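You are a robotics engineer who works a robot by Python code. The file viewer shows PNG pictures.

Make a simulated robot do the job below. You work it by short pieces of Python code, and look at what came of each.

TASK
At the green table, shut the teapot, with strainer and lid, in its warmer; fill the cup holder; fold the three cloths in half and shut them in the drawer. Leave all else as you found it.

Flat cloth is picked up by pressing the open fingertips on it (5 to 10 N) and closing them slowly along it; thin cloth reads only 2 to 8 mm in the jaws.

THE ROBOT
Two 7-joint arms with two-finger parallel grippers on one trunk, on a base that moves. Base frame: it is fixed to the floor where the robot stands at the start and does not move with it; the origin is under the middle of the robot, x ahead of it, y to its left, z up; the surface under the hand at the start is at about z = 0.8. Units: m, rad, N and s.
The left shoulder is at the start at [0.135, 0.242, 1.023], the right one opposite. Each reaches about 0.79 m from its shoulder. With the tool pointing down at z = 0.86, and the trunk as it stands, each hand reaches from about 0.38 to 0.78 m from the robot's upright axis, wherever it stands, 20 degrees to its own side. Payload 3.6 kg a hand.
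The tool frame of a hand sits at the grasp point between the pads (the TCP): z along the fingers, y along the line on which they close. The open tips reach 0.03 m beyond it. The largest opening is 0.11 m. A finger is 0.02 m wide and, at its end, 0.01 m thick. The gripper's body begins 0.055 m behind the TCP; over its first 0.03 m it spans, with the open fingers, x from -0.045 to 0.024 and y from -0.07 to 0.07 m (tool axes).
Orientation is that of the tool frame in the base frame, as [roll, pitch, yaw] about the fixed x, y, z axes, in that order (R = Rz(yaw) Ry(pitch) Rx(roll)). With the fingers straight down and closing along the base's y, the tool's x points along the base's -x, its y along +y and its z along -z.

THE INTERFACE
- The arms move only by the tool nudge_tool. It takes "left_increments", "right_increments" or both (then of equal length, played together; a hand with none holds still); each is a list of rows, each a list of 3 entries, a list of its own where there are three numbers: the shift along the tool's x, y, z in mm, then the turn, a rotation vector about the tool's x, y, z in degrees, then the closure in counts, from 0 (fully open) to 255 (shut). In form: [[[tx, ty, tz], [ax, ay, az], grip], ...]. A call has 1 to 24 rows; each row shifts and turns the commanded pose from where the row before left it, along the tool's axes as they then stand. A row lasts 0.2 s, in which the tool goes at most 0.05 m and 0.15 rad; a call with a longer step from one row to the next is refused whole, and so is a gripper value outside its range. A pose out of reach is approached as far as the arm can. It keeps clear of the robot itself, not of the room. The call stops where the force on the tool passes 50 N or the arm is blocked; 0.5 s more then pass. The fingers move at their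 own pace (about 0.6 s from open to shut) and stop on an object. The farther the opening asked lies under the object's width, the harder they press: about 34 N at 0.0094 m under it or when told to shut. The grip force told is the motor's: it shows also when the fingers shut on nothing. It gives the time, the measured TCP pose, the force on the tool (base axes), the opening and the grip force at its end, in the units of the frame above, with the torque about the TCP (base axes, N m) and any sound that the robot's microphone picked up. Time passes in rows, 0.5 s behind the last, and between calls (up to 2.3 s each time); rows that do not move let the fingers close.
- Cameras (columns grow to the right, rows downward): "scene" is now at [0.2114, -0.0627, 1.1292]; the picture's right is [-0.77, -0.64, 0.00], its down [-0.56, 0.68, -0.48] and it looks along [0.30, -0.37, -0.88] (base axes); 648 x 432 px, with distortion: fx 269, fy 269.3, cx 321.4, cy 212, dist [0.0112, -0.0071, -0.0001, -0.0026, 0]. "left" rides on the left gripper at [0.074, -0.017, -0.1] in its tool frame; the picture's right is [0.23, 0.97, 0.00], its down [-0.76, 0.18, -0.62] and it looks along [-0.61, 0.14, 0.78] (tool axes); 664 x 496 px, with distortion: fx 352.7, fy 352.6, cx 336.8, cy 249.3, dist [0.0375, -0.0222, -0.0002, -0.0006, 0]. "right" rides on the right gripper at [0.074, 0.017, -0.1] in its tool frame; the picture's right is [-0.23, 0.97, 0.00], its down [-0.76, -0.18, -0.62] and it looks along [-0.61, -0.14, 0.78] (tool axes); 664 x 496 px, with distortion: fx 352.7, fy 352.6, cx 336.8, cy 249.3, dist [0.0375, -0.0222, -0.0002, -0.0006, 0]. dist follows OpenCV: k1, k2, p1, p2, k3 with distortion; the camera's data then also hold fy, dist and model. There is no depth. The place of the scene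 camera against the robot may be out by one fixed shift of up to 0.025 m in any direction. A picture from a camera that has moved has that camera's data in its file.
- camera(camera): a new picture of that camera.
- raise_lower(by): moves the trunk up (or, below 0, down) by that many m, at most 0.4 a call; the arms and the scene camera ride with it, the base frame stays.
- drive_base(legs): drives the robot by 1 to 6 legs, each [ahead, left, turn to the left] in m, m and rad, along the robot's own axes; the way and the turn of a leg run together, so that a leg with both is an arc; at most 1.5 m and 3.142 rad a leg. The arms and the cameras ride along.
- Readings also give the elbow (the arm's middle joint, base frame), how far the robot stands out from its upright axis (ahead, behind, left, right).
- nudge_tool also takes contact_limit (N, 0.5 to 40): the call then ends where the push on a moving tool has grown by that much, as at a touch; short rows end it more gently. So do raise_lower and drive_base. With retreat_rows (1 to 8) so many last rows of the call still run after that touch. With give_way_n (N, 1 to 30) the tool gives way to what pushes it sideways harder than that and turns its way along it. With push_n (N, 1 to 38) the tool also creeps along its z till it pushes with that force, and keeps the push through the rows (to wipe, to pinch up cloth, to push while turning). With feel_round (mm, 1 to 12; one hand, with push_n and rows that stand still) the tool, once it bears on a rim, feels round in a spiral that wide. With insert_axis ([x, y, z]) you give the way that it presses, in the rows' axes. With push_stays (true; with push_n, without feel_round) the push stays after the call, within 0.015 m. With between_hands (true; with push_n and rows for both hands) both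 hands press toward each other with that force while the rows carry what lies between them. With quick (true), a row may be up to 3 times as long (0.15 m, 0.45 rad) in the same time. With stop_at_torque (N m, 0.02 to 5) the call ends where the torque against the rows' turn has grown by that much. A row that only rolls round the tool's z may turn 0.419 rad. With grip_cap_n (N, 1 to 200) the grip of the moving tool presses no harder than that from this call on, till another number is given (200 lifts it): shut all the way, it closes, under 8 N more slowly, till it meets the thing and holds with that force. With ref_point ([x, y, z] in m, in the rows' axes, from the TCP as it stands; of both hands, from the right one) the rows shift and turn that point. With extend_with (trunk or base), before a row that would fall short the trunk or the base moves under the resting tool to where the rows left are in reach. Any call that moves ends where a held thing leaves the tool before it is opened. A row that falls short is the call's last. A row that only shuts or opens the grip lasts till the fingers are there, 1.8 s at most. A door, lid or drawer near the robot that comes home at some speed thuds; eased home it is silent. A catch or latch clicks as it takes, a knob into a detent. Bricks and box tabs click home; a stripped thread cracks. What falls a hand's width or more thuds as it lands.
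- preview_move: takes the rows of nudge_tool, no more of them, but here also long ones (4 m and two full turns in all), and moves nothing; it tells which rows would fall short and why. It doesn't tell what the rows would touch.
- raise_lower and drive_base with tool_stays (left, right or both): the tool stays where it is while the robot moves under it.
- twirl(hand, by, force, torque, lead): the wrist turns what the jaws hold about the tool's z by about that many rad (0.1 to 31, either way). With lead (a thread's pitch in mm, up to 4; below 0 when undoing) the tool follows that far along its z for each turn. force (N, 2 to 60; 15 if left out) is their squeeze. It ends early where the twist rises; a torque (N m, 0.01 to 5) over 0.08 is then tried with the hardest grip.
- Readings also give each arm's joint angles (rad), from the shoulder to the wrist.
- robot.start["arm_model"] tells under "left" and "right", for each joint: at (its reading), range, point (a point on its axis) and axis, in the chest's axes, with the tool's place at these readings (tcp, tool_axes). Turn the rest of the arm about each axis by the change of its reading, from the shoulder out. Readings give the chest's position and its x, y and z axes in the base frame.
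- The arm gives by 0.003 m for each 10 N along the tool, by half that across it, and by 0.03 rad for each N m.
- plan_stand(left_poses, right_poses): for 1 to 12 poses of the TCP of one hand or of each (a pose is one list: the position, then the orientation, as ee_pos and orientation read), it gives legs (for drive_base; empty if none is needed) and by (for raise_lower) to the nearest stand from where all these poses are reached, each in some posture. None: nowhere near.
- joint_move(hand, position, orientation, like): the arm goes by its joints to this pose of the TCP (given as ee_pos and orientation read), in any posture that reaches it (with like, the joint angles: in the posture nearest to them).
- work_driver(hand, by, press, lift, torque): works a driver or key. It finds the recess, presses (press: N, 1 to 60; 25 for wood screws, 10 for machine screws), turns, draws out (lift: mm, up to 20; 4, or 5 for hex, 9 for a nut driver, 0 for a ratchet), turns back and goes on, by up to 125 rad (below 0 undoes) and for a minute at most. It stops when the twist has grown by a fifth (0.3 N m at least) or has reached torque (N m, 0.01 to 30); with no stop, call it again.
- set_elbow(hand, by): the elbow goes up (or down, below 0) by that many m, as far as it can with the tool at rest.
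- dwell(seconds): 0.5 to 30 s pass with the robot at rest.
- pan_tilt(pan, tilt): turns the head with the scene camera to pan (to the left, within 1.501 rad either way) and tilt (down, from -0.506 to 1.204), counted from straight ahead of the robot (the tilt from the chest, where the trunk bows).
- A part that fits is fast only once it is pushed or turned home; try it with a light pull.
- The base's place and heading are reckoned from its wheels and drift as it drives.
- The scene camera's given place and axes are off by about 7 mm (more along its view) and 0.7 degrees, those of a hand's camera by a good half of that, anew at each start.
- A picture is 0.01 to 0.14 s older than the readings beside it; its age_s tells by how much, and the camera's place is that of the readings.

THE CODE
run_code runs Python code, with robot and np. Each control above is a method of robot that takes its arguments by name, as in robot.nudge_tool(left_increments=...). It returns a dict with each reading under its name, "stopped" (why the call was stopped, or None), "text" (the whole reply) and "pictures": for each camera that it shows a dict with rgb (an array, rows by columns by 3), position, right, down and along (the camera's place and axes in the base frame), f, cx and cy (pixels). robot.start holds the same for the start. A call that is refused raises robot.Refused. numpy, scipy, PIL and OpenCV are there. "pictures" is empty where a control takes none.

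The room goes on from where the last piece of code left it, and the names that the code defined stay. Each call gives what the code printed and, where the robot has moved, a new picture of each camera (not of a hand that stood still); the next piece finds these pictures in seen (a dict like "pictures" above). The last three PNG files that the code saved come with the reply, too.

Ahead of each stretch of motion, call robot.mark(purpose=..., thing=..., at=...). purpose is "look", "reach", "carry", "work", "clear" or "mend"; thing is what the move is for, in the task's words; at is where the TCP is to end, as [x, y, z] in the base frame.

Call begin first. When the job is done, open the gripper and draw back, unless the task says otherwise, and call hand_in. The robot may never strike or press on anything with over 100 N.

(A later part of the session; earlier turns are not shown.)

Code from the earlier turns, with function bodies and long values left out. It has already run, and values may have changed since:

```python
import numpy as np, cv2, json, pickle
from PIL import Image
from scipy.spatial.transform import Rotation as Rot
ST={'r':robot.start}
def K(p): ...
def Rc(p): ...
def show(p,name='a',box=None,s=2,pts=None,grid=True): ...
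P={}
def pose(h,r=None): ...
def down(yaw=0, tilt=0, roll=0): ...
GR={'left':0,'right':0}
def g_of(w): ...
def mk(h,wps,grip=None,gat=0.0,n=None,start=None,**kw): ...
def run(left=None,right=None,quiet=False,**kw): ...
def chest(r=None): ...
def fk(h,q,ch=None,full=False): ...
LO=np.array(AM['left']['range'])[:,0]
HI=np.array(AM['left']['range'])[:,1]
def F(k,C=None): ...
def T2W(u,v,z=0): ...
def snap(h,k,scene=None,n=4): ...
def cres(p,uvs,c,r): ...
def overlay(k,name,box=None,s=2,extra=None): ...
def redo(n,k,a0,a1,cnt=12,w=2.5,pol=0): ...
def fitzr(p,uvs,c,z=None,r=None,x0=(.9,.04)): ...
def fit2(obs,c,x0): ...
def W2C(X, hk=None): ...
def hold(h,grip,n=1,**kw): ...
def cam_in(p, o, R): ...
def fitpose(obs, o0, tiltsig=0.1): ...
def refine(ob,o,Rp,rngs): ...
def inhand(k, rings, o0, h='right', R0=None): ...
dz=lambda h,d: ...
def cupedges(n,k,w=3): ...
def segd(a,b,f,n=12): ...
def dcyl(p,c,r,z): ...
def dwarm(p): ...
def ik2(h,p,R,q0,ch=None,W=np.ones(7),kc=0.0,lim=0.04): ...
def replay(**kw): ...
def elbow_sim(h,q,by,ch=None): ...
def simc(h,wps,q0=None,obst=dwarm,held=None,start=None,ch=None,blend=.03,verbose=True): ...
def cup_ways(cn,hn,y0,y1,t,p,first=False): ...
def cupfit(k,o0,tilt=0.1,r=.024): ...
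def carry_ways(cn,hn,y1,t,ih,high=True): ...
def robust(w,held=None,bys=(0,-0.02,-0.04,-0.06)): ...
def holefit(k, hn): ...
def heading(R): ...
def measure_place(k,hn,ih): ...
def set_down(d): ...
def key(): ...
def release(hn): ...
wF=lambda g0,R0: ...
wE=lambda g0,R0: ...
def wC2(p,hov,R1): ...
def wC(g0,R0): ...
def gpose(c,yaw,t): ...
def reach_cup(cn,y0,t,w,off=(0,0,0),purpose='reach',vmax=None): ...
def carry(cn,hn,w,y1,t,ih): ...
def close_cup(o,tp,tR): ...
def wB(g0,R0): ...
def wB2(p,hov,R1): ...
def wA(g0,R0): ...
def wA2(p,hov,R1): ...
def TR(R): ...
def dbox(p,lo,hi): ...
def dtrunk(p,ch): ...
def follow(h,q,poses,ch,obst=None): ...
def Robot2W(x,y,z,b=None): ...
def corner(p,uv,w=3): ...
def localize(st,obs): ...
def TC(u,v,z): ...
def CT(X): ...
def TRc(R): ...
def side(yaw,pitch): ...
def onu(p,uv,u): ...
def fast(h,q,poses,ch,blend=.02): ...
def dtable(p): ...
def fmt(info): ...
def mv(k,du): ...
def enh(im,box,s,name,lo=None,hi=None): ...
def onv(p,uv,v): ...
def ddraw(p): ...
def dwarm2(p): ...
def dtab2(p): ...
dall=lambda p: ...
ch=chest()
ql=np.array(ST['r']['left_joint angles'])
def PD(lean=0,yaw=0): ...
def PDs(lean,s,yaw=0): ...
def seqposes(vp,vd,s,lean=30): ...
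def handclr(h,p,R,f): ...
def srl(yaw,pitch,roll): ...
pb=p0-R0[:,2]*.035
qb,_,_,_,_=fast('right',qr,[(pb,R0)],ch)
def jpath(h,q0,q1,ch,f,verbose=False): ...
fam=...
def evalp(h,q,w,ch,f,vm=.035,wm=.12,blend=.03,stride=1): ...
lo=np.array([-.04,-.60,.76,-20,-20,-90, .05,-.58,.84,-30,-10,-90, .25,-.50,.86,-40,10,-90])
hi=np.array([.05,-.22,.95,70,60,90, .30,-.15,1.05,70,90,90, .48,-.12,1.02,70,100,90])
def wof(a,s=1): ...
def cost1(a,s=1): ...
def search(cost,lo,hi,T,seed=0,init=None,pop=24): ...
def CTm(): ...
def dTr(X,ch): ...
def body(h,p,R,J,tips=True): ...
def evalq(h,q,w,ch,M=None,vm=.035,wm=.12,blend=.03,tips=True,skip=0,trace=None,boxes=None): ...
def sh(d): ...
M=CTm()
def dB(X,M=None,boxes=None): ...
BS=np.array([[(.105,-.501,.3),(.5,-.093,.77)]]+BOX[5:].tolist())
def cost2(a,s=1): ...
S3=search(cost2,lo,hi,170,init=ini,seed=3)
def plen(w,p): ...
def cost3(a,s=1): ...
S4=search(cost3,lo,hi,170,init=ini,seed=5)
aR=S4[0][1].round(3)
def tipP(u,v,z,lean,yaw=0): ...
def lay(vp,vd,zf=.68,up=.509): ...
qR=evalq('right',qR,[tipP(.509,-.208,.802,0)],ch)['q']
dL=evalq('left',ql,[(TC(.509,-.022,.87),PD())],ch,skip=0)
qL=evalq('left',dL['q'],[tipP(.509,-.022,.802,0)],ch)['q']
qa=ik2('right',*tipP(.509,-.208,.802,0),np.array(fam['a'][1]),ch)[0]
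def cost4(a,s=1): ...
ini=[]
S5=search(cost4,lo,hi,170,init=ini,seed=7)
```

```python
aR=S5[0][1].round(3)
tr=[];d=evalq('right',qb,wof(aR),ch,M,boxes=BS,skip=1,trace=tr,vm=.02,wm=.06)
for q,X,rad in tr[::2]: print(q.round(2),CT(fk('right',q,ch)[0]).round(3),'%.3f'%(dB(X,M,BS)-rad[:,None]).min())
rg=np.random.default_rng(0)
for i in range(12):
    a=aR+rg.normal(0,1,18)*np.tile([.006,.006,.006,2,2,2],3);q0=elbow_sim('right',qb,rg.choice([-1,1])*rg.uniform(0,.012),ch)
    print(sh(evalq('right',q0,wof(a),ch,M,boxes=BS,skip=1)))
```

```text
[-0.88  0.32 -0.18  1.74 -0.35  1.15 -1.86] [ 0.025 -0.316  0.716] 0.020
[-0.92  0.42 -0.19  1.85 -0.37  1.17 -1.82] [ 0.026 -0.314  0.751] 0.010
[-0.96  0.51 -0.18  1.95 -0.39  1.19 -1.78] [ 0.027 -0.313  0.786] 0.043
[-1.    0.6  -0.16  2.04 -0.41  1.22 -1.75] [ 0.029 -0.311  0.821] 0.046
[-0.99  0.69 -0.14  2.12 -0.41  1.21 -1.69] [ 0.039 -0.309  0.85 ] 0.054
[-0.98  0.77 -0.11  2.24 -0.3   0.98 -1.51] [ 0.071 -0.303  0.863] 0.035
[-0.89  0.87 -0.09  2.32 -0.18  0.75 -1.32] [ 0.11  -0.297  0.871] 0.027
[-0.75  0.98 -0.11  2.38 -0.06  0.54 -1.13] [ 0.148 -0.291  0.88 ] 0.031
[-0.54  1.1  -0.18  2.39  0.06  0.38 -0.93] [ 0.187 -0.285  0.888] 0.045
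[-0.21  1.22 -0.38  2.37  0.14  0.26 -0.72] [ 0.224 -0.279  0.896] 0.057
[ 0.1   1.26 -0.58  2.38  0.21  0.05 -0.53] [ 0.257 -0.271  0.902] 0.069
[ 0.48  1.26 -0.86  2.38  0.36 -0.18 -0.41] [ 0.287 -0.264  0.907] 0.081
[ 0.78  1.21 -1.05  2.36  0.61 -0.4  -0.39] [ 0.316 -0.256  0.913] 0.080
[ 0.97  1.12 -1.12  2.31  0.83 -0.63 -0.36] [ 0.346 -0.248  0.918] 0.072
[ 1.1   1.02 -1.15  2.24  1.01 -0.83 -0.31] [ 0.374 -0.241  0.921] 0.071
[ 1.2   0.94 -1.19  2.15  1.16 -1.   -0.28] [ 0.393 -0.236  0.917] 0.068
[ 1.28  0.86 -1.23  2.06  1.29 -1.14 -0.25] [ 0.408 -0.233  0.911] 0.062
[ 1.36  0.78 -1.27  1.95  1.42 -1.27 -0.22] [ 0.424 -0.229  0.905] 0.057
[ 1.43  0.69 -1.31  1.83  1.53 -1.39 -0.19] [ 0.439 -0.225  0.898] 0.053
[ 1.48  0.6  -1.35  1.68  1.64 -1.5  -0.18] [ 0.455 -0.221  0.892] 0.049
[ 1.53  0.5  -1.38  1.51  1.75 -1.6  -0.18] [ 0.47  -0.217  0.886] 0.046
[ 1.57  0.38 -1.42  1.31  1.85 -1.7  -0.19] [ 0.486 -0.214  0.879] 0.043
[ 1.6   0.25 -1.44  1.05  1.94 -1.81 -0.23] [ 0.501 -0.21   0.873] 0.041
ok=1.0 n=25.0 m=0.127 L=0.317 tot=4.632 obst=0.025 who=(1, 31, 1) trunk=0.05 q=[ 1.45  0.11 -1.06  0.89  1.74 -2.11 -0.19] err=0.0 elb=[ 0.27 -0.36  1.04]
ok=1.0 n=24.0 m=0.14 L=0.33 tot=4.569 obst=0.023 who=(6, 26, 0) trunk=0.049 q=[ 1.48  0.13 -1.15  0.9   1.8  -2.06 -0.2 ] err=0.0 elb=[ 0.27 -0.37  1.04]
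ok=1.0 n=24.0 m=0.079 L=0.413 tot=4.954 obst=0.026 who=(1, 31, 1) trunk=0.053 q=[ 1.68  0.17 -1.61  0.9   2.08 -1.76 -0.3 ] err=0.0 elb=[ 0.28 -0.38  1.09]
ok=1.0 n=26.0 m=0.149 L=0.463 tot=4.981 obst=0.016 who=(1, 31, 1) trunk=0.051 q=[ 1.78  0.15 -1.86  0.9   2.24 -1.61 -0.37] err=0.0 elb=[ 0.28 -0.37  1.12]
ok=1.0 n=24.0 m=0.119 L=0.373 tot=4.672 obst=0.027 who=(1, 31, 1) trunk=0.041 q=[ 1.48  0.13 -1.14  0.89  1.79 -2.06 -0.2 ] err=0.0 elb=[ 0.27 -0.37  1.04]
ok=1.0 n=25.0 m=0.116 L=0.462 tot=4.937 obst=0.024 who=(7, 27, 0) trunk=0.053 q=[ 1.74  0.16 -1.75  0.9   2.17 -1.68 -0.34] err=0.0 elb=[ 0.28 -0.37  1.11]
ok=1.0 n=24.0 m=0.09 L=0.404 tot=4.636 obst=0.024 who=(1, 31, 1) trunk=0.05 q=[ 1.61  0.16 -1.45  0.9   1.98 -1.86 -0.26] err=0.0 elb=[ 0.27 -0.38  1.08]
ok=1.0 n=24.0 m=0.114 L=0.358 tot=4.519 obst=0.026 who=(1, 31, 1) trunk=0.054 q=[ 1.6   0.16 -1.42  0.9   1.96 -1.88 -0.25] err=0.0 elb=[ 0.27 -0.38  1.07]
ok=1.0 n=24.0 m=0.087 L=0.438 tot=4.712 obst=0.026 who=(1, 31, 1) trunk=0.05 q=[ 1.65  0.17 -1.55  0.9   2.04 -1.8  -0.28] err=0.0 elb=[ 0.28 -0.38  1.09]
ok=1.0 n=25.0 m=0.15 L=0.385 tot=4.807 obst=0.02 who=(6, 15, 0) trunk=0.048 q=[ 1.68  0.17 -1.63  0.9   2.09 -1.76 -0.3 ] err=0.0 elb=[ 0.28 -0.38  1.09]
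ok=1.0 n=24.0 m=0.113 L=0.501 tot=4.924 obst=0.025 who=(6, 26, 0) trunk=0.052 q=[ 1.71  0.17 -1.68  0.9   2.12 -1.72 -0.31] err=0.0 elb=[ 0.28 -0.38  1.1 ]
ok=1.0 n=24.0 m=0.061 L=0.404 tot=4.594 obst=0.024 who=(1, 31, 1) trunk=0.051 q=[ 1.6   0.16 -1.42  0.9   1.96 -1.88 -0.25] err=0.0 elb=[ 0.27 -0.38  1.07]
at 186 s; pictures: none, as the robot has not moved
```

```python
def topdown(p,z,u0,u1,v0,v1,res=.001,fr=T2W):
    us=np.arange(u1,u0,-res);vs=np.arange(v1,v0,-res);UU,VV=np.meshgrid(us,vs,indexing='ij')
    o=fr(0,0,0);a=fr(1,0,0)-o;b=fr(0,1,0)-o
    X=o+UU.reshape(-1,1)*a+VV.reshape(-1,1)*b+[0,0,z]
    Y=(X-np.array(p['position']))@Rc(p);x=Y[:,0]/Y[:,2];y=Y[:,1]/Y[:,2];k1,k2,p1,p2,k3=p['dist'];r2=x*x+y*y;f=1+k1*r2+k2*r2**2+k3*r2**3
    Km=K(p);xd=x*f+2*p1*x*y+p2*(r2+2*x*x);yd=y*f+p1*(r2+2*y*y)+2*p2*x*y
    mx=(Km[0,0]*xd+Km[0,2]);my=(Km[1,1]*yd+Km[1,2]);bad=(Y[:,2]<=.01)|(r2>3);mx[bad]=-9;my[bad]=-9
    im=cv2.remap(np.ascontiguousarray(p['rgb']),mx.reshape(UU.shape).astype(np.float32),my.reshape(UU.shape).astype(np.float32),cv2.INTER_CUBIC)
    return im,us,vs
def tdshow(p,z,u0,u1,v0,v1,name,res=.001,st=.05,pts=()):
    im,us,vs=topdown(p,z,u0,u1,v0,v1,res);im=im.copy()
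    for u in np.arange(np.ceil(u0/st)*st,u1,st):
        y=int((u1-u)/res);cv2.putText(im,'%.2f'%u,(2,y+4),0,.4,(255,255,0),1)
        for v in np.arange(np.ceil(v0/st)*st,v1,st): cv2.circle(im,(int((v1-v)/res),y),1,(0,0,255),-1)
    for v in np.arange(np.ceil(v0/st)*st,v1,st): cv2.putText(im,'%.2f'%v,(int((v1-v)/res)-15,12),0,.4,(255,255,0),1)
    for u,v in pts: cv2.drawMarker(im,(int((v1-v)/res),int((u1-u)/res)),(255,0,255),0,10)
    if name: Image.fromarray(im).save(name+'.png')
    return im
def edges(p,v,z=.8015,un=.383,uf=.635,w=.014):
    im,us,vs=topdown(p,z,.34,.68,v-.008,v+.008,.0005);g=im.astype(float)[:,:,0].mean(1);d=np.gradient(cv2.GaussianBlur(g[:,None],(0,0),2)[:,0]);o=[]
    for c,s in((un,-1),(uf,1)):
        m=np.abs(us-c)<w;x=np.maximum(0,d*s)*m;x=np.where(x>x.max()*.5,x,0);o.append((x*us).sum()/max(x.sum(),1e-9))
    return o
tdshow(F('s82'),.8015,.33,.70,-.6,.36,'a',.00075)
for n,vs_ in(('yellow',np.arange(.29,.06,-.035)),('pink',np.arange(-.01,-.235,-.035)),('grey',np.arange(-.30,-.525,-.035))):
    print(n)
    for v in vs_: e=edges(F('s82'),v);print('  v %.3f near %.4f far %.4f mid %.4f len %.4f'%(v,e[0],e[1],np.mean(e),e[1]-e[0]))
```

```text
yellow
  v 0.290 near 0.3907 far 0.6412 mid 0.5159 len 0.2505
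  v 0.255 near 0.3940 far 0.6410 mid 0.5175 len 0.2469
  v 0.220 near 0.3923 far 0.6437 mid 0.5180 len 0.2514
  v 0.185 near 0.3907 far 0.6446 mid 0.5177 len 0.2538
  v 0.150 near 0.3917 far 0.6417 mid 0.5167 len 0.2500
  v 0.115 near 0.3892 far 0.6359 mid 0.5125 len 0.2466
  v 0.080 near 0.3843 far 0.6337 mid 0.5090 len 0.2494
pink
  v -0.010 near 0.3898 far 0.6383 mid 0.5140 len 0.2485
  v -0.045 near 0.3923 far 0.6392 mid 0.5157 len 0.2469
  v -0.080 near 0.3910 far 0.6417 mid 0.5163 len 0.2506
  v -0.115 near 0.3890 far 0.6435 mid 0.5163 len 0.2544
  v -0.150 near 0.3894 far 0.6409 mid 0.5152 len 0.2515
  v -0.185 near 0.3876 far 0.6340 mid 0.5108 len 0.2464
  v -0.220 near 0.3821 far 0.6330 mid 0.5075 len 0.2510
grey
  v -0.300 near 0.3878 far 0.6378 mid 0.5128 len 0.2500
  v -0.335 near 0.3913 far 0.6373 mid 0.5143 len 0.2459
  v -0.370 near 0.3897 far 0.6395 mid 0.5146 len 0.2497
  v -0.405 near 0.3882 far 0.6413 mid 0.5147 len 0.2530
  v -0.440 near 0.3883 far 0.6392 mid 0.5138 len 0.2509
  v -0.475 near 0.3867 far 0.6338 mid 0.5103 len 0.2471
  v -0.510 near 0.3814 far 0.6314 mid 0.5064 len 0.2500
at 186 s; pictures: a.png
```

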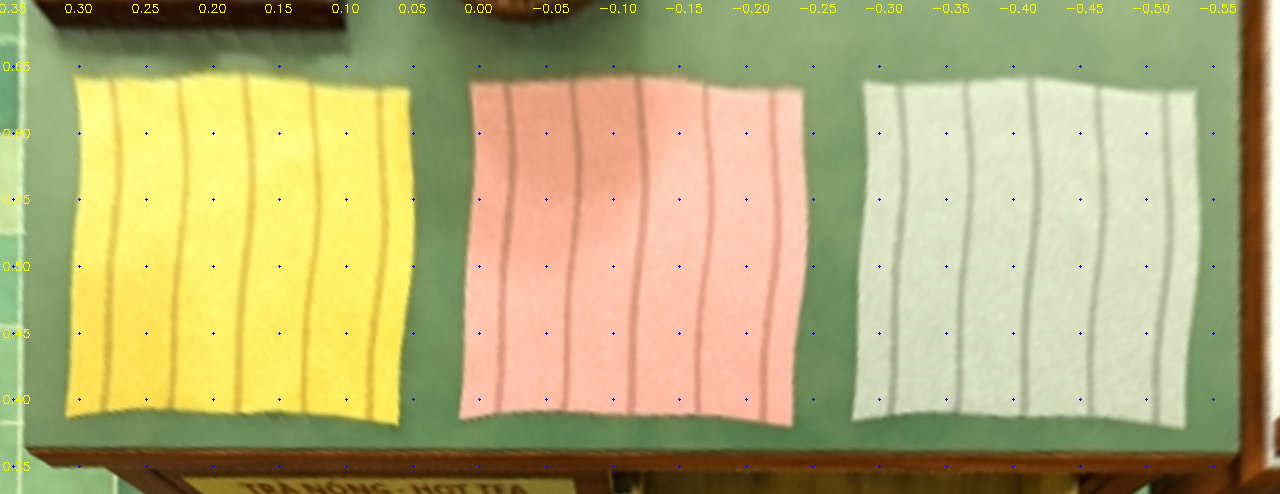

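```python
p0,R0=pose('right');pb=p0-R0[:,2]*.04
PL=TC(.5145,-.0235,.872);PR=TC(.509,-.2095,.872)
wR=[(pb,R0)]+wof(aR)[:3]+[(PR,PD())]
robot.mark(purpose='clear',thing='drawer',at=[float(x) for x in pb])
hold('right',g_of(.04),1,quiet=True)
robot.mark(purpose='reach',thing='pink cloth',at=[float(x) for x in PR])
rowsR=mk('right',wR,grip=g_of(.06),gat=.4,vmax=.035,wmax=.12,blend=.02)
N=len(rowsR);rowsL=mk('left',[(TC(.50,.05,.96),TRc(down(75,6))),(PL,PD())],grip=g_of(.06),gat=.3,n=N)
print(N)
# simulate those very rows
def simrows(h,rows,q=None,ch_=None,boxes=None,tips=True):
    ch_=ch_ or chest();q=np.array(ST['r'][h+'_joint angles']) if q is None else q;p,R=fk(h,q,ch_);out=[];M=CTm()
    for t,a,g in rows:
        p=p+R@np.array(t)/1000;R=R@Rot.from_rotvec(a,degrees=True).as_matrix();q,e=ik2(h,p,R,q,ch_,kc=.001);J=fk(h,q,ch_,True)[2];X,rad=body(h,p,R,J,tips)
        out.append((q,e,(dB(X,M,boxes)-rad[:,None]).min(),np.min(np.minimum(q-LO,HI-q))))
    return out
sR=simrows('right',rowsR,boxes=BS);sL=simrows('left',rowsL)
print([round(s[2],3) for s in sR],max(s[1] for s in sR),sR[-1][0].round(2));print([round(s[2],3) for s in sL],max(s[1] for s in sL),sL[-1][0].round(2))
k=N//2
print(robot.preview_move(right_increments=rowsR[:24],left_increments=rowsL[:24])['text'])
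if max(s[1] for s in sR)<.004 and sR[-1][0][5]<0 and min(s[2] for s in sR[2:])>.012:
    r=run(left=rowsL[:k],right=rowsR[:k]);print('sim',sR[k-1][0].round(2))
    s2=simrows('right',rowsR[k:],boxes=BS);print(s2[-1],min(s[2] for s in s2))
    if not r.get('stopped') and s2[-1][0][5]<0 and max(s[1] for s in s2)<.004 and min(s[2] for s in s2)>.02:
        r=run(left=rowsL[k:],right=rowsR[k:])
```

```text
27
[np.float64(0.027), np.float64(0.033), np.float64(0.012), np.float64(0.023), np.float64(0.044), np.float64(0.052), np.float64(0.053), np.float64(0.033), np.float64(0.027), np.float64(0.03), np.float64(0.042), np.float64(0.053), np.float64(0.064), np.float64(0.076), np.float64(0.087), np.float64(0.075), np.float64(0.072), np.float64(0.072), np.float64(0.066), np.float64(0.061), np.float64(0.057), np.float64(0.053), np.float64(0.05), np.float64(0.047), np.float64(0.045), np.float64(0.044), np.float64(0.043)] 0.000187658837670489 [ 1.63  0.18 -1.49  0.91  2.   -1.85 -0.26]
[np.float64(0.257), np.float64(0.252), np.float64(0.245), np.float64(0.238), np.float64(0.23), np.float64(0.223), np.float64(0.216), np.float64(0.209), np.float64(0.202), np.float64(0.192), np.float64(0.18), np.float64(0.168), np.float64(0.157), np.float64(0.146), np.float64(0.136), np.float64(0.127), np.float64(0.118), np.float64(0.11), np.float64(0.104), np.float64(0.099), np.float64(0.097), np.float64(0.091), np.float64(0.082), np.float64(0.07), np.float64(0.056), np.float64(0.047), np.float64(0.043)] 0.00018903968033070996 [ 1.6   0.13 -1.41  0.85 -2.4   1.89 -1.47]
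every row is in reach
at 186 s; pictures: scene, right
```

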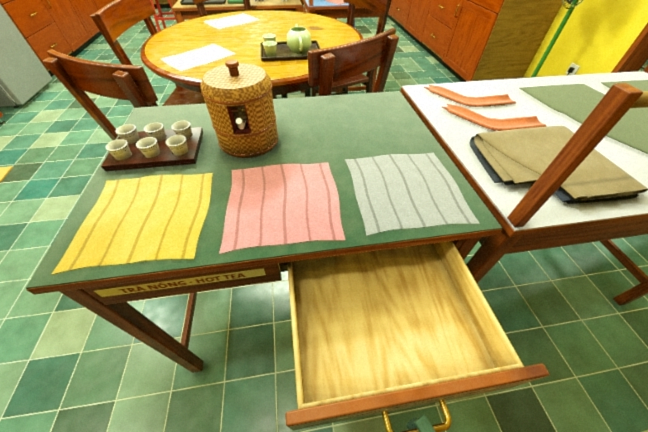

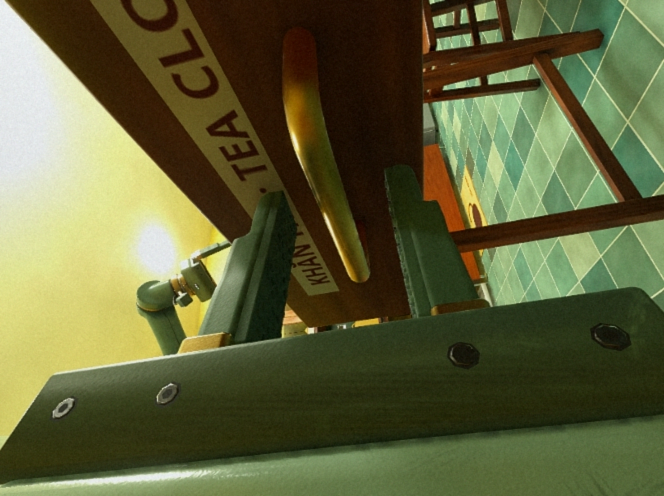

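```python
p0,R0=pose('right');pb=p0-R0[:,2]*.042
rowsR=[[[0,0,-12],[0,0,0],GR['right']],[[0,0,-20],[0,0,0],GR['right']],[[0,0,-10],[0,0,0],GR['right']]]+mk('right',wof(aR)[:3]+[(PR,PD())],grip=g_of(.06),gat=.4,start=(pb,R0),vmax=.035,wmax=.12,blend=.02)
N=len(rowsR);rowsL=mk('left',[(TC(.50,.05,.96),TRc(down(75,6))),(PL,PD())],grip=g_of(.06),gat=.3,n=N)
sR=simrows('right',rowsR,boxes=BS)
print(N,np.round([s[2] for s in sR],3),max(s[1] for s in sR),sR[-1][0].round(2))
k=N//2+1
if max(s[1] for s in sR)<.004 and sR[-1][0][5]<0 and min(s[2] for s in sR[2:])>.012:
    r=run(left=rowsL[:k],right=rowsR[:k]);print('sim',sR[k-1][0].round(2))
    s2=simrows('right',rowsR[k:],boxes=BS);print(s2[-1],min(s[2] for s in s2))
    if not r.get('stopped') and s2[-1][0][5]<0 and max(s[1] for s in s2)<.004 and min(s[2] for s in s2)>.02:
        r=run(left=rowsL[k:],right=rowsR[k:])
```

```text
29 [0.028 0.035 0.038 0.029 0.012 0.028 0.045 0.055 0.051 0.031 0.027 0.031 0.043 0.054 0.065 0.077 0.086 0.075 0.072 0.071 0.066 0.061 0.057 0.053
 0.05  0.047 0.045 0.044 0.043] 0.00018511546047104773 [ 1.63  0.18 -1.48  0.91  2.   -1.85 -0.26]
left pos [0.4608, 0.1928, 0.9994] rpy [-3.108, 0.204, -1.978] F [-0.1, 0.6, -0.5] M [-0.08, -0.01, -0.02] w 0.0603 gf 0.0 elb [0.1961, 0.315, 1.159] q [1.909, 0.613, -1.58, 1.414, -2.375, 2.058, -2.026]
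right pos [0.2823, -0.2388, 0.8999] rpy [-1.712, 0.434, -0.485] F [-1.3, -0.7, 0.0] M [0.02, 0.0, -0.16] w 0.0596 gf 0.0 elb [0.0551, -0.644, 1.0089] q [-0.012, 1.251, -0.51, 2.372, 0.194, 0.138, -0.6]
left joints allow a turn about the tool's z of: [1.047, -5.236] | right joints allow a turn about the tool's z of: [4.538, -3.665] | robot x, y, heading: [-0.1137, -0.1237, 0.135] | chest position: [-0.0363, -0.1176, 1.1272] | t 190.0
sim [-0.03  1.25 -0.5   2.37  0.19  0.14 -0.61]
(array([ 1.6302,  0.1669, -1.4968,  0.8868,  2.0153, -1.8396, -0.2761]), np.float64(5.552448285181339e-06), np.float64(0.039627327939077084), np.float64(0.5682906233120834)) 0.039627327939077084
left pos [0.5126, 0.0472, 0.8732] rpy [-3.14, -0.002, -1.435] F [-0.1, 0.1, -0.4] M [-0.01, -0.02, 0.0] w 0.0603 gf 0.1 elb [0.2539, 0.1799, 1.072] q [1.595, 0.134, -1.393, 0.859, -2.419, 1.899, -1.473]
right pos [0.5352, -0.1378, 0.8706] rpy [3.14, 0.003, -1.429] F [-0.5, 0.1, 0.0] M [-0.02, -0.07, 0.0] w 0.0596 gf 0.1 elb [0.324, -0.3359, 1.0729] q [1.599, 0.168, -1.421, 0.894, 1.965, -1.883, -0.258]
left joints allow a turn about the tool's z of: [1.571, -4.538] | right joints allow a turn about the tool's z of: [3.665, -2.793] | robot x, y, heading: [-0.1137, -0.1237, 0.135] | chest position: [-0.0358, -0.1175, 1.1276] | t 193.9
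at 194 s; pictures: scene, right, left
```

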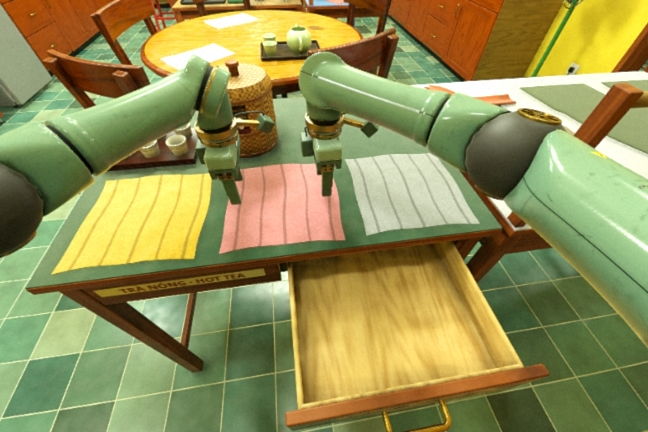

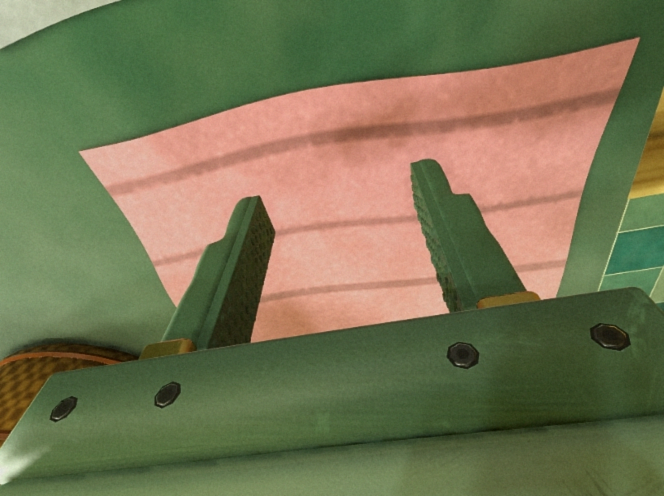

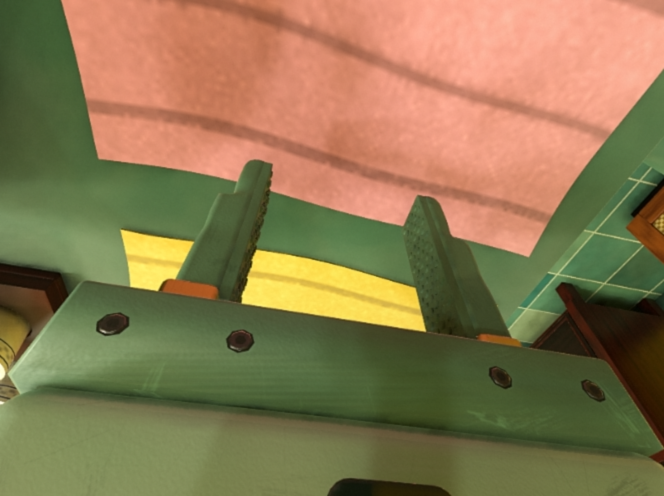

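```python
snap('right','r83','s83');snap('left','l83')
for k,v,h in(('r83',-.2095,'right'),('l83',-.0235,'left')):
    e=edges(F(k),v);print(k,np.round(e,4),'mid %.4f len %.4f'%(np.mean(e),e[1]-e[0]),CT(pose(h)[0]).round(4))
a=tdshow(F('r83'),.8015,.35,.67,-.30,-.08,None,.0005,pts=[CT(pose('right')[0])[:2]]);b=tdshow(F('l83'),.8015,.35,.67,-.14,.08,None,.0005,pts=[CT(pose('left')[0])[:2]])
Image.fromarray(np.hstack([b,a])).save('a.png')
```

```text
r83 [0.3843 0.6315] mid 0.5079 len 0.2472 [ 0.5102 -0.2099  0.8706]
l83 [0.3852 0.6333] mid 0.5093 len 0.2480 [ 0.5137 -0.0236  0.8732]
at 194 s; pictures: a.png
```

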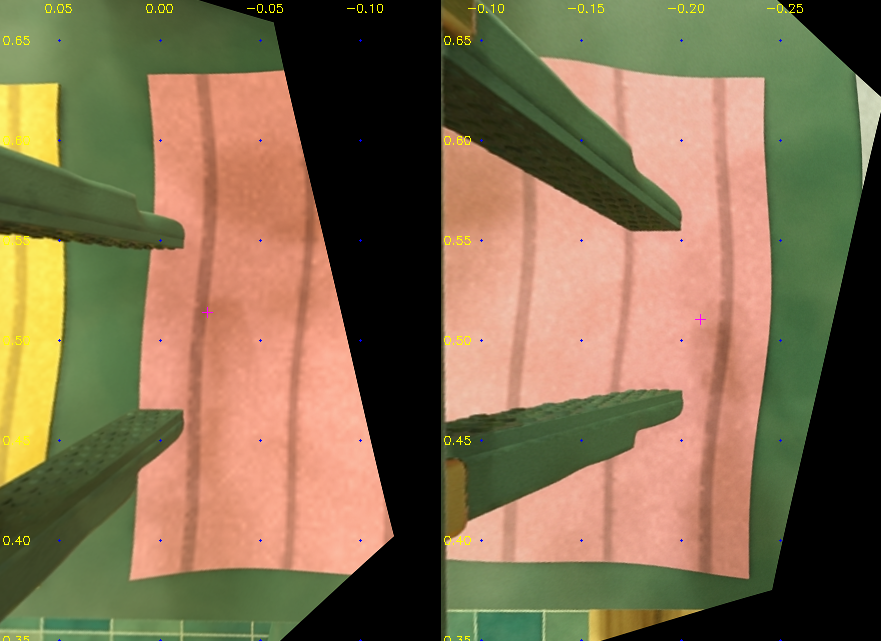

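```python
def go2(wl,wr,gl=None,gr=None,gat=0.,n=None,vmax=.04,wmax=.12,blend=.03,ease=True,dry=False,**kw):
    o=dict(vmax=vmax,wmax=wmax,blend=blend,ease=ease)
    N=n or max(len(mk('left',wl,**o)),len(mk('right',wr,**o)))
    L=mk('left',wl,gl,gat,N,**o);R=mk('right',wr,gr,gat,N,**o)
    if dry: return L,R
    return run(left=L,right=R,**kw)
PL=TC(.5093,-.025,.836);PR=TC(.508,-.2105,.836)
robot.mark(purpose='reach',thing='pink cloth',at=[float(x) for x in PR])
r=go2([(PL,PD())],[(PR,PD())],n=5)
robot.mark(purpose='work',thing='pink cloth',at=[float(x) for x in PR-[0,0,.005]])
Z=lambda g:[[0,0,0],[0,0,0],int(g)]
r=run(left=[Z(GR['left'])]*6,right=[Z(GR['right'])]*6,push_n=7)
```

```text
left pos [0.5083, 0.0451, 0.836] rpy [-3.142, 0.0, -1.426] F [0.1, -0.3, -0.3] M [0.04, 0.01, 0.0] w 0.0603 gf 0.1 elb [0.2503, 0.176, 1.0523] q [1.529, 0.126, -1.396, 0.845, -2.426, 1.827, -1.431]
right pos [0.533, -0.1386, 0.8358] rpy [3.14, 0.003, -1.431] F [-0.5, 0.1, 0.0] M [-0.01, -0.07, 0.0] w 0.0596 gf 0.0 elb [0.3201, -0.334, 1.0541] q [1.539, 0.157, -1.424, 0.871, 1.892, -1.81, -0.304]
left joints allow a turn about the tool's z of: [1.571, -4.538] | right joints allow a turn about the tool's z of: [3.665, -2.618] | robot x, y, heading: [-0.1137, -0.1237, 0.135] | chest position: [-0.0358, -0.1175, 1.1275] | t 195.3
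left pos [0.5082, 0.0453, 0.8333] rpy [-3.142, 0.0, -1.426] F [3.1, 0.3, 6.8] M [0.02, 0.15, 0.0] w 0.0601 gf 0.1 elb [0.2508, 0.1739, 1.051] q [1.525, 0.119, -1.396, 0.827, -2.423, 1.82, -1.438]
right pos [0.5327, -0.1384, 0.832] rpy [-3.142, 0.001, -1.429] F [-2.1, -0.7, 6.7] M [-0.12, -0.07, -0.02] w 0.0596 gf 0.1 elb [0.3191, -0.3321, 1.0519] q [1.531, 0.15, -1.424, 0.855, 1.881, -1.801, -0.316]
left joints allow a turn about the tool's z of: [1.571, -4.538] | right joints allow a turn about the tool's z of: [3.491, -2.618] | robot x, y, heading: [-0.1136, -0.1237, 0.135] | chest position: [-0.037, -0.1177, 1.128] | t 196.7
at 197 s; pictures: scene, right, left
```

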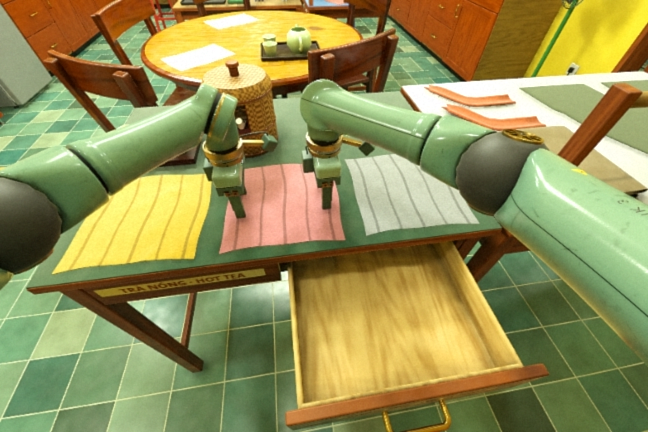

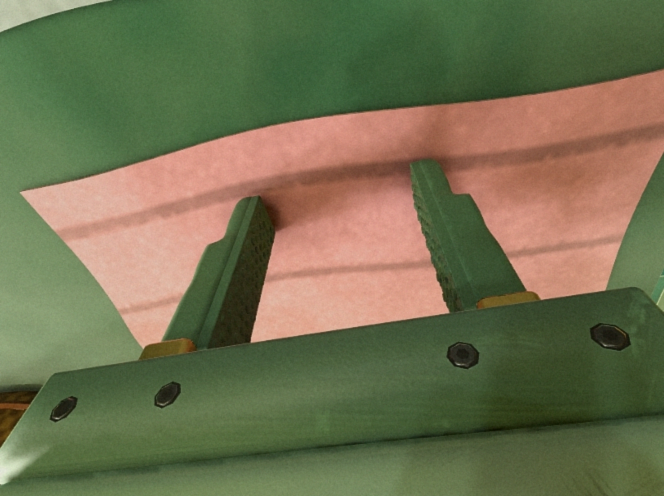

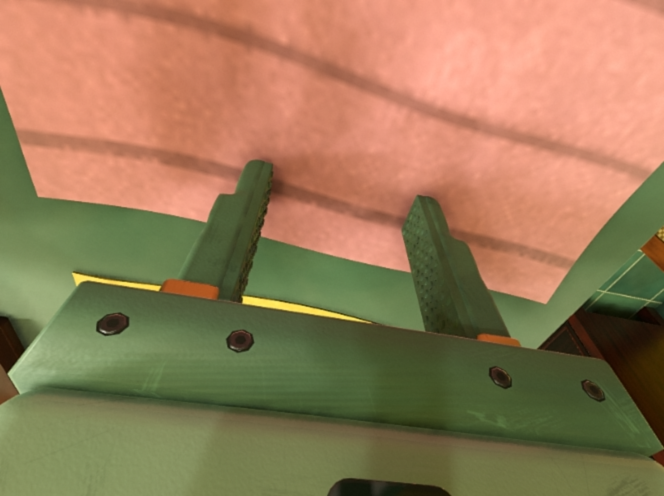

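```python
def cop(h,F0,M0):
    r=ST['r'];Q=TRc(np.eye(3));f=Q.T@(np.array(r[h+'_contact_force'])-F0);m=Q.T@(np.array(r[h+'_moment'])-M0)
    return np.array([(-.03*f[0]-m[1])/f[2],(m[0]-.03*f[1])/f[2]]).round(4),f.round(1)
F0={'left':np.array([.1,-.3,-.3]),'right':np.array([-.5,.1,0])};M0={'left':np.array([.02,0,0]),'right':np.array([-.01,-.07,0])}
print([cop(h,F0[h],M0[h]) for h in F0])
r=run(left=[[[0,0,0],[-.25,0,0],GR['left']]]*2+[Z(GR['left'])]*2,right=[Z(GR['right'])]*4,push_n=8)
print([cop(h,F0[h],M0[h]) for h in F0])
```

```text
[(array([-0.0338,  0.0022]), array([3.1, 0.2, 7.1])), (array([ 0.0053, -0.0137]), array([-1.7, -0.6,  6.7]))]
left pos [0.5083, 0.0452, 0.8331] rpy [3.136, 0.002, -1.426] F [2.5, 0.9, 8.4] M [0.06, -0.04, -0.01] w 0.0601 gf 0.1 elb [0.251, 0.172, 1.051] q [1.527, 0.112, -1.4, 0.81, -2.419, 1.822, -1.447]
right pos [0.5327, -0.1384, 0.8319] rpy [-3.142, 0.001, -1.429] F [-2.0, -0.4, 8.1] M [-0.13, -0.07, -0.01] w 0.0596 gf 0.1 elb [0.3192, -0.331, 1.0521] q [1.531, 0.15, -1.424, 0.853, 1.88, -1.801, -0.318]
left joints allow a turn about the tool's z of: [1.571, -4.538] | right joints allow a turn about the tool's z of: [3.491, -2.618] | robot x, y, heading: [-0.1137, -0.1237, 0.135] | chest position: [-0.0373, -0.1177, 1.128] | t 197.7
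[(array([-0.0036,  0.001 ]), array([2.5, 0.9, 8.7])), (array([ 0.0037, -0.0136]), array([-1.6, -0.3,  8.1]))]
at 198 s; pictures: scene
```

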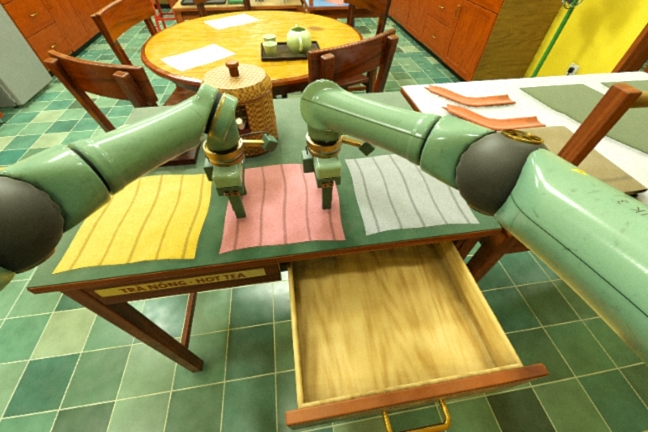

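```python
gs=np.linspace(GR['left'],255,11)[1:].round().astype(int)
r=run(left=[Z(g) for g in gs]+[Z(255)],right=[Z(g) for g in gs]+[Z(255)],push_n=8)
snap('right','r84','s84');snap('left','l84')
for k,v,h in(('r84',-.2105,'right'),('l84',-.025,'left')):
    e=edges(F(k),v,un=.412,uf=.605,w=.035);print(k,np.round(e,4),'mid %.4f len %.4f'%(np.mean(e),e[1]-e[0]),CT(pose(h)[0]).round(4))
show(P['s84'],'a',box=(200,130,380,270),s=6)
```

```text
left pos [0.5079, 0.0438, 0.8335] rpy [3.133, -0.005, -1.426] F [-0.7, -0.7, 8.4] M [0.02, 0.04, 0.02] w 0.0028 gf 11.2 elb [0.251, 0.172, 1.051] q [1.527, 0.112, -1.401, 0.813, -2.41, 1.82, -1.445]
right pos [0.5325, -0.1371, 0.8318] rpy [-3.142, 0.001, -1.429] F [0.6, 2.5, 7.5] M [0.1, -0.02, 0.02] w 0.0029 gf 8.2 elb [0.3191, -0.3301, 1.0511] q [1.529, 0.147, -1.419, 0.852, 1.876, -1.803, -0.318]
left joints allow a turn about the tool's z of: [1.571, -4.538] | right joints allow a turn about the tool's z of: [3.491, -2.618] | robot x, y, heading: [-0.1137, -0.1237, 0.135] | chest position: [-0.0373, -0.1176, 1.128] | t 207.5
r84 [0.4073 0.601 ] mid 0.5041 len 0.1937 [ 0.5076 -0.2089  0.8318]
l84 [0.4125 0.6365] mid 0.5245 len 0.2239 [ 0.5085 -0.0263  0.8335]
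at 208 s; pictures: scene, right, left, a.png
```

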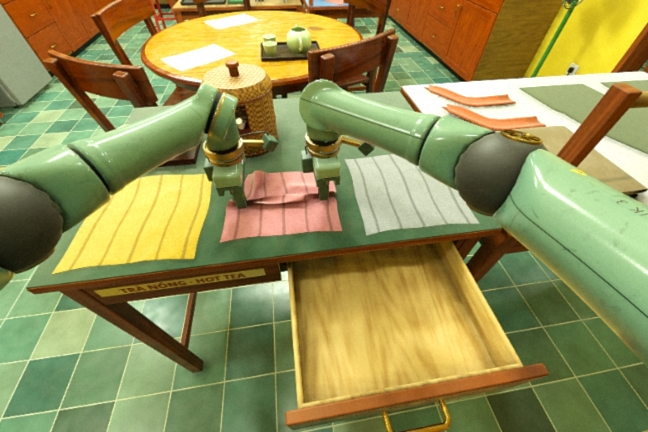

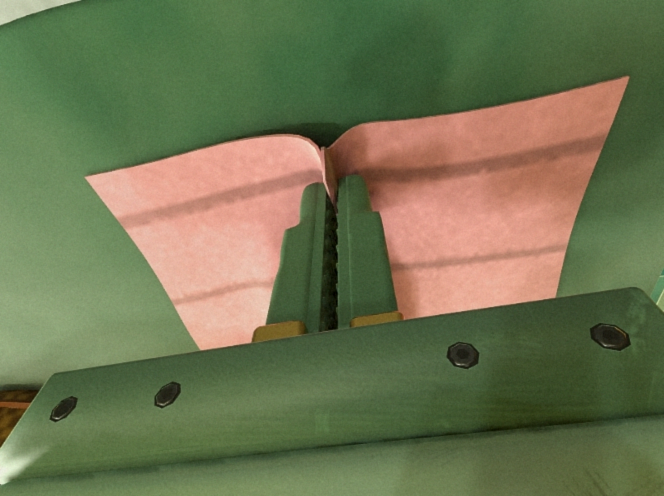

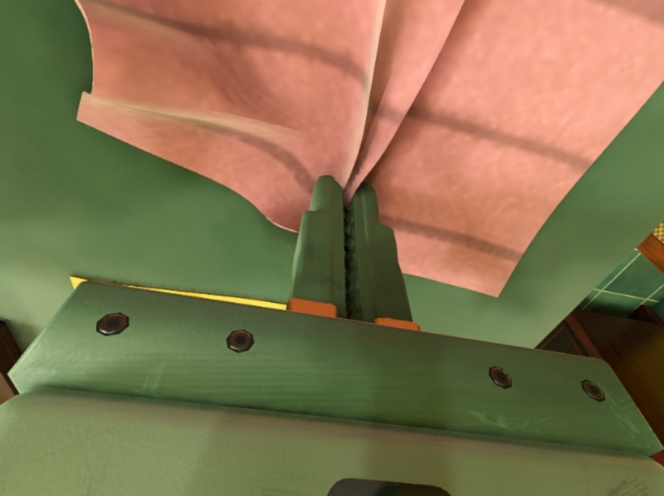

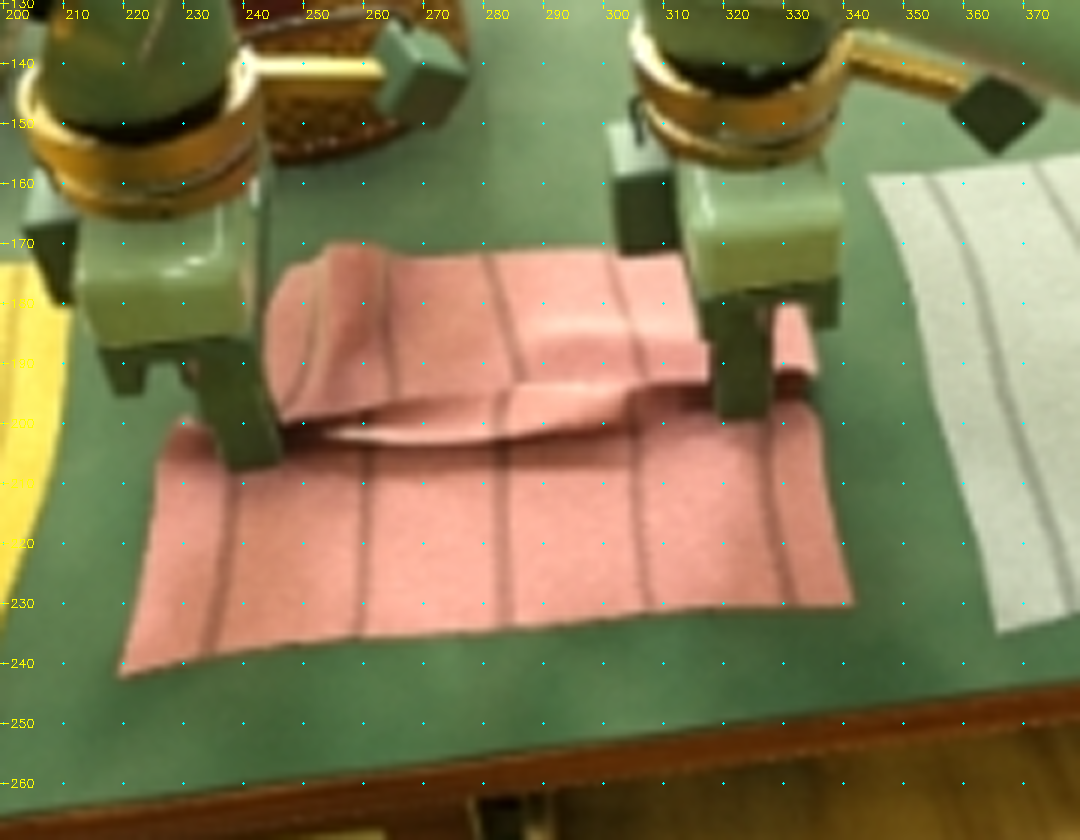

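```python
a=tdshow(F('r84'),.803,.35,.67,-.30,-.08,None,.0005,pts=[CT(pose('right')[0])[:2]]);b=tdshow(F('l84'),.803,.35,.67,-.14,.08,None,.0005,pts=[CT(pose('left')[0])[:2]])
Image.fromarray(np.hstack([b,a])).save('a.png')
tdshow(F('s84'),.803,.35,.67,-.30,.08,'b',.0005)
show(P['l84'],'c',box=(40,0,560,330),s=2.2)
print(robot.dwell(seconds=.5)['text']) if False else None
```

```text
at 208 s; pictures: a.png, b.png, c.png
```

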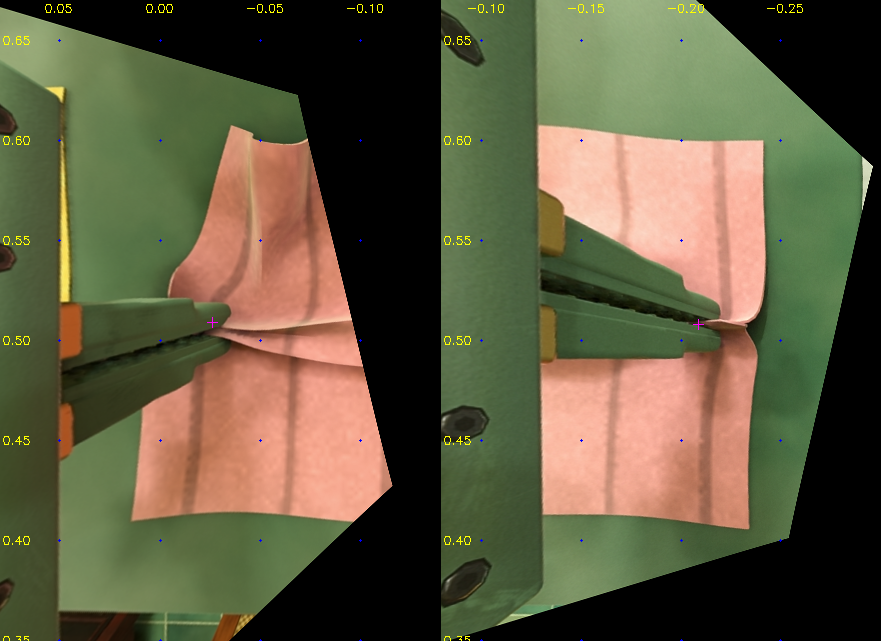

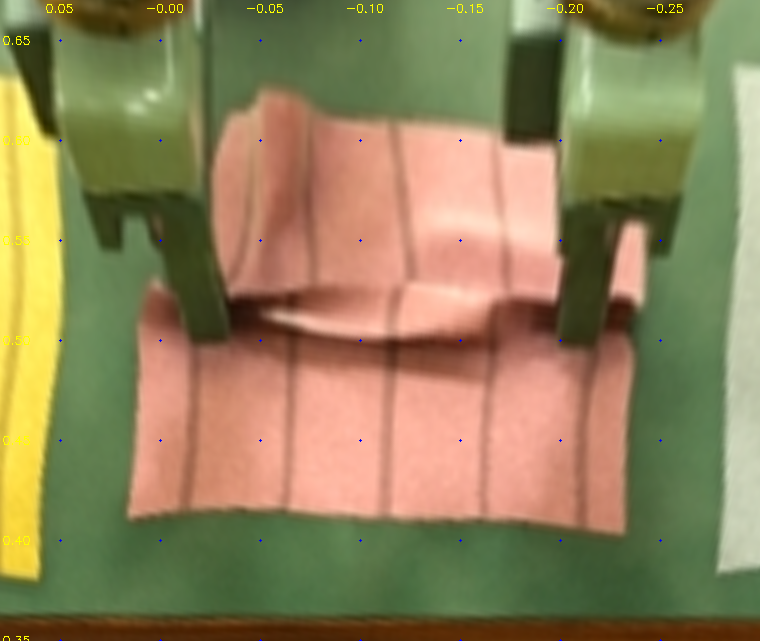

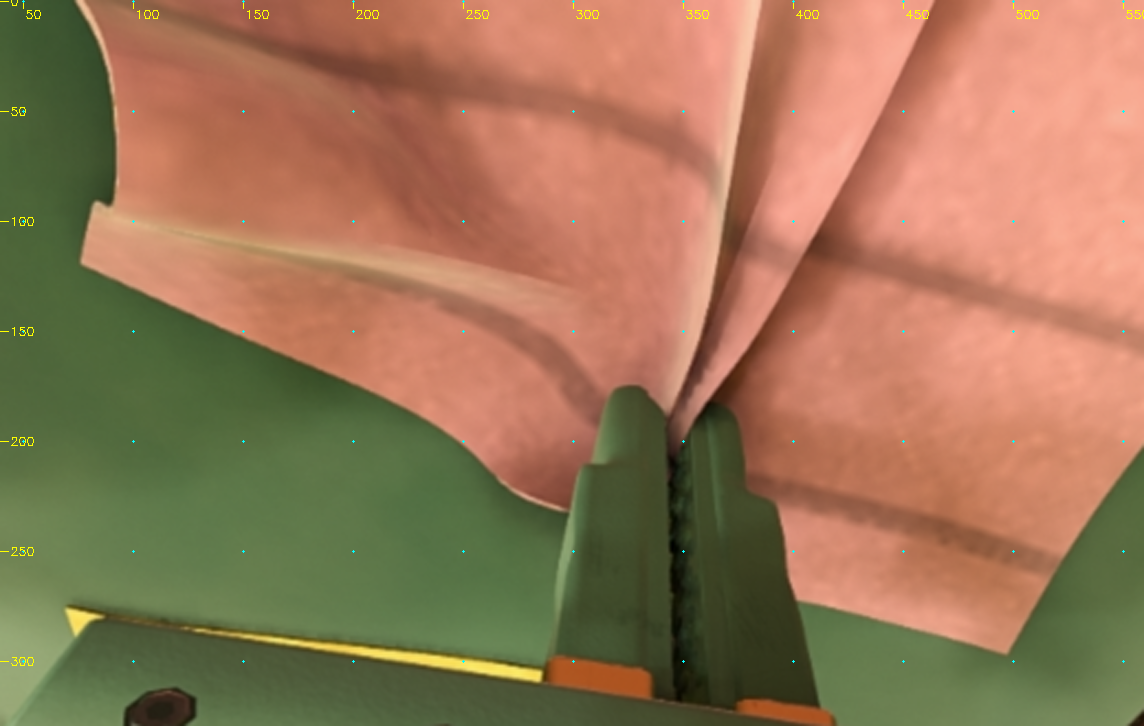

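```python
wl=[tipP(.50,-.0255,.925,3)];wr=[tipP(.50,-.2105,.925,3)]
robot.mark(purpose='work',thing='pink cloth',at=[float(x) for x in wr[0][0]])
r=go2(wl,wr,vmax=.015)
snap('right','r85','s85');snap('left','l85')
show(P['s85'],'a',box=(190,100,390,270),s=6)
```

```text
left pos [0.4987, 0.0431, 0.9508] rpy [-3.091, 0.005, -1.433] F [0.6, -3.6, -0.2] M [-0.12, -0.02, -0.01] w 0.0028 gf 11.3 elb [0.252, 0.2061, 1.1161] q [1.74, 0.222, -1.433, 1.077, -2.37, 2.005, -1.389]
right pos [0.5239, -0.1397, 0.9517] rpy [-3.088, 0.0, -1.431] F [-1.2, 3.9, -0.5] M [0.07, -0.08, 0.01] w 0.0028 gf 7.5 elb [0.3279, -0.3621, 1.1119] q [1.721, 0.251, -1.396, 1.105, 2.086, -2.028, -0.063]
left joints allow a turn about the tool's z of: [1.745, -4.538] | right joints allow a turn about the tool's z of: [3.491, -3.142] | robot x, y, heading: [-0.1137, -0.1237, 0.135] | chest position: [-0.0357, -0.1176, 1.1278] | t 210.2
at 211 s; pictures: scene, right, left, a.png
```

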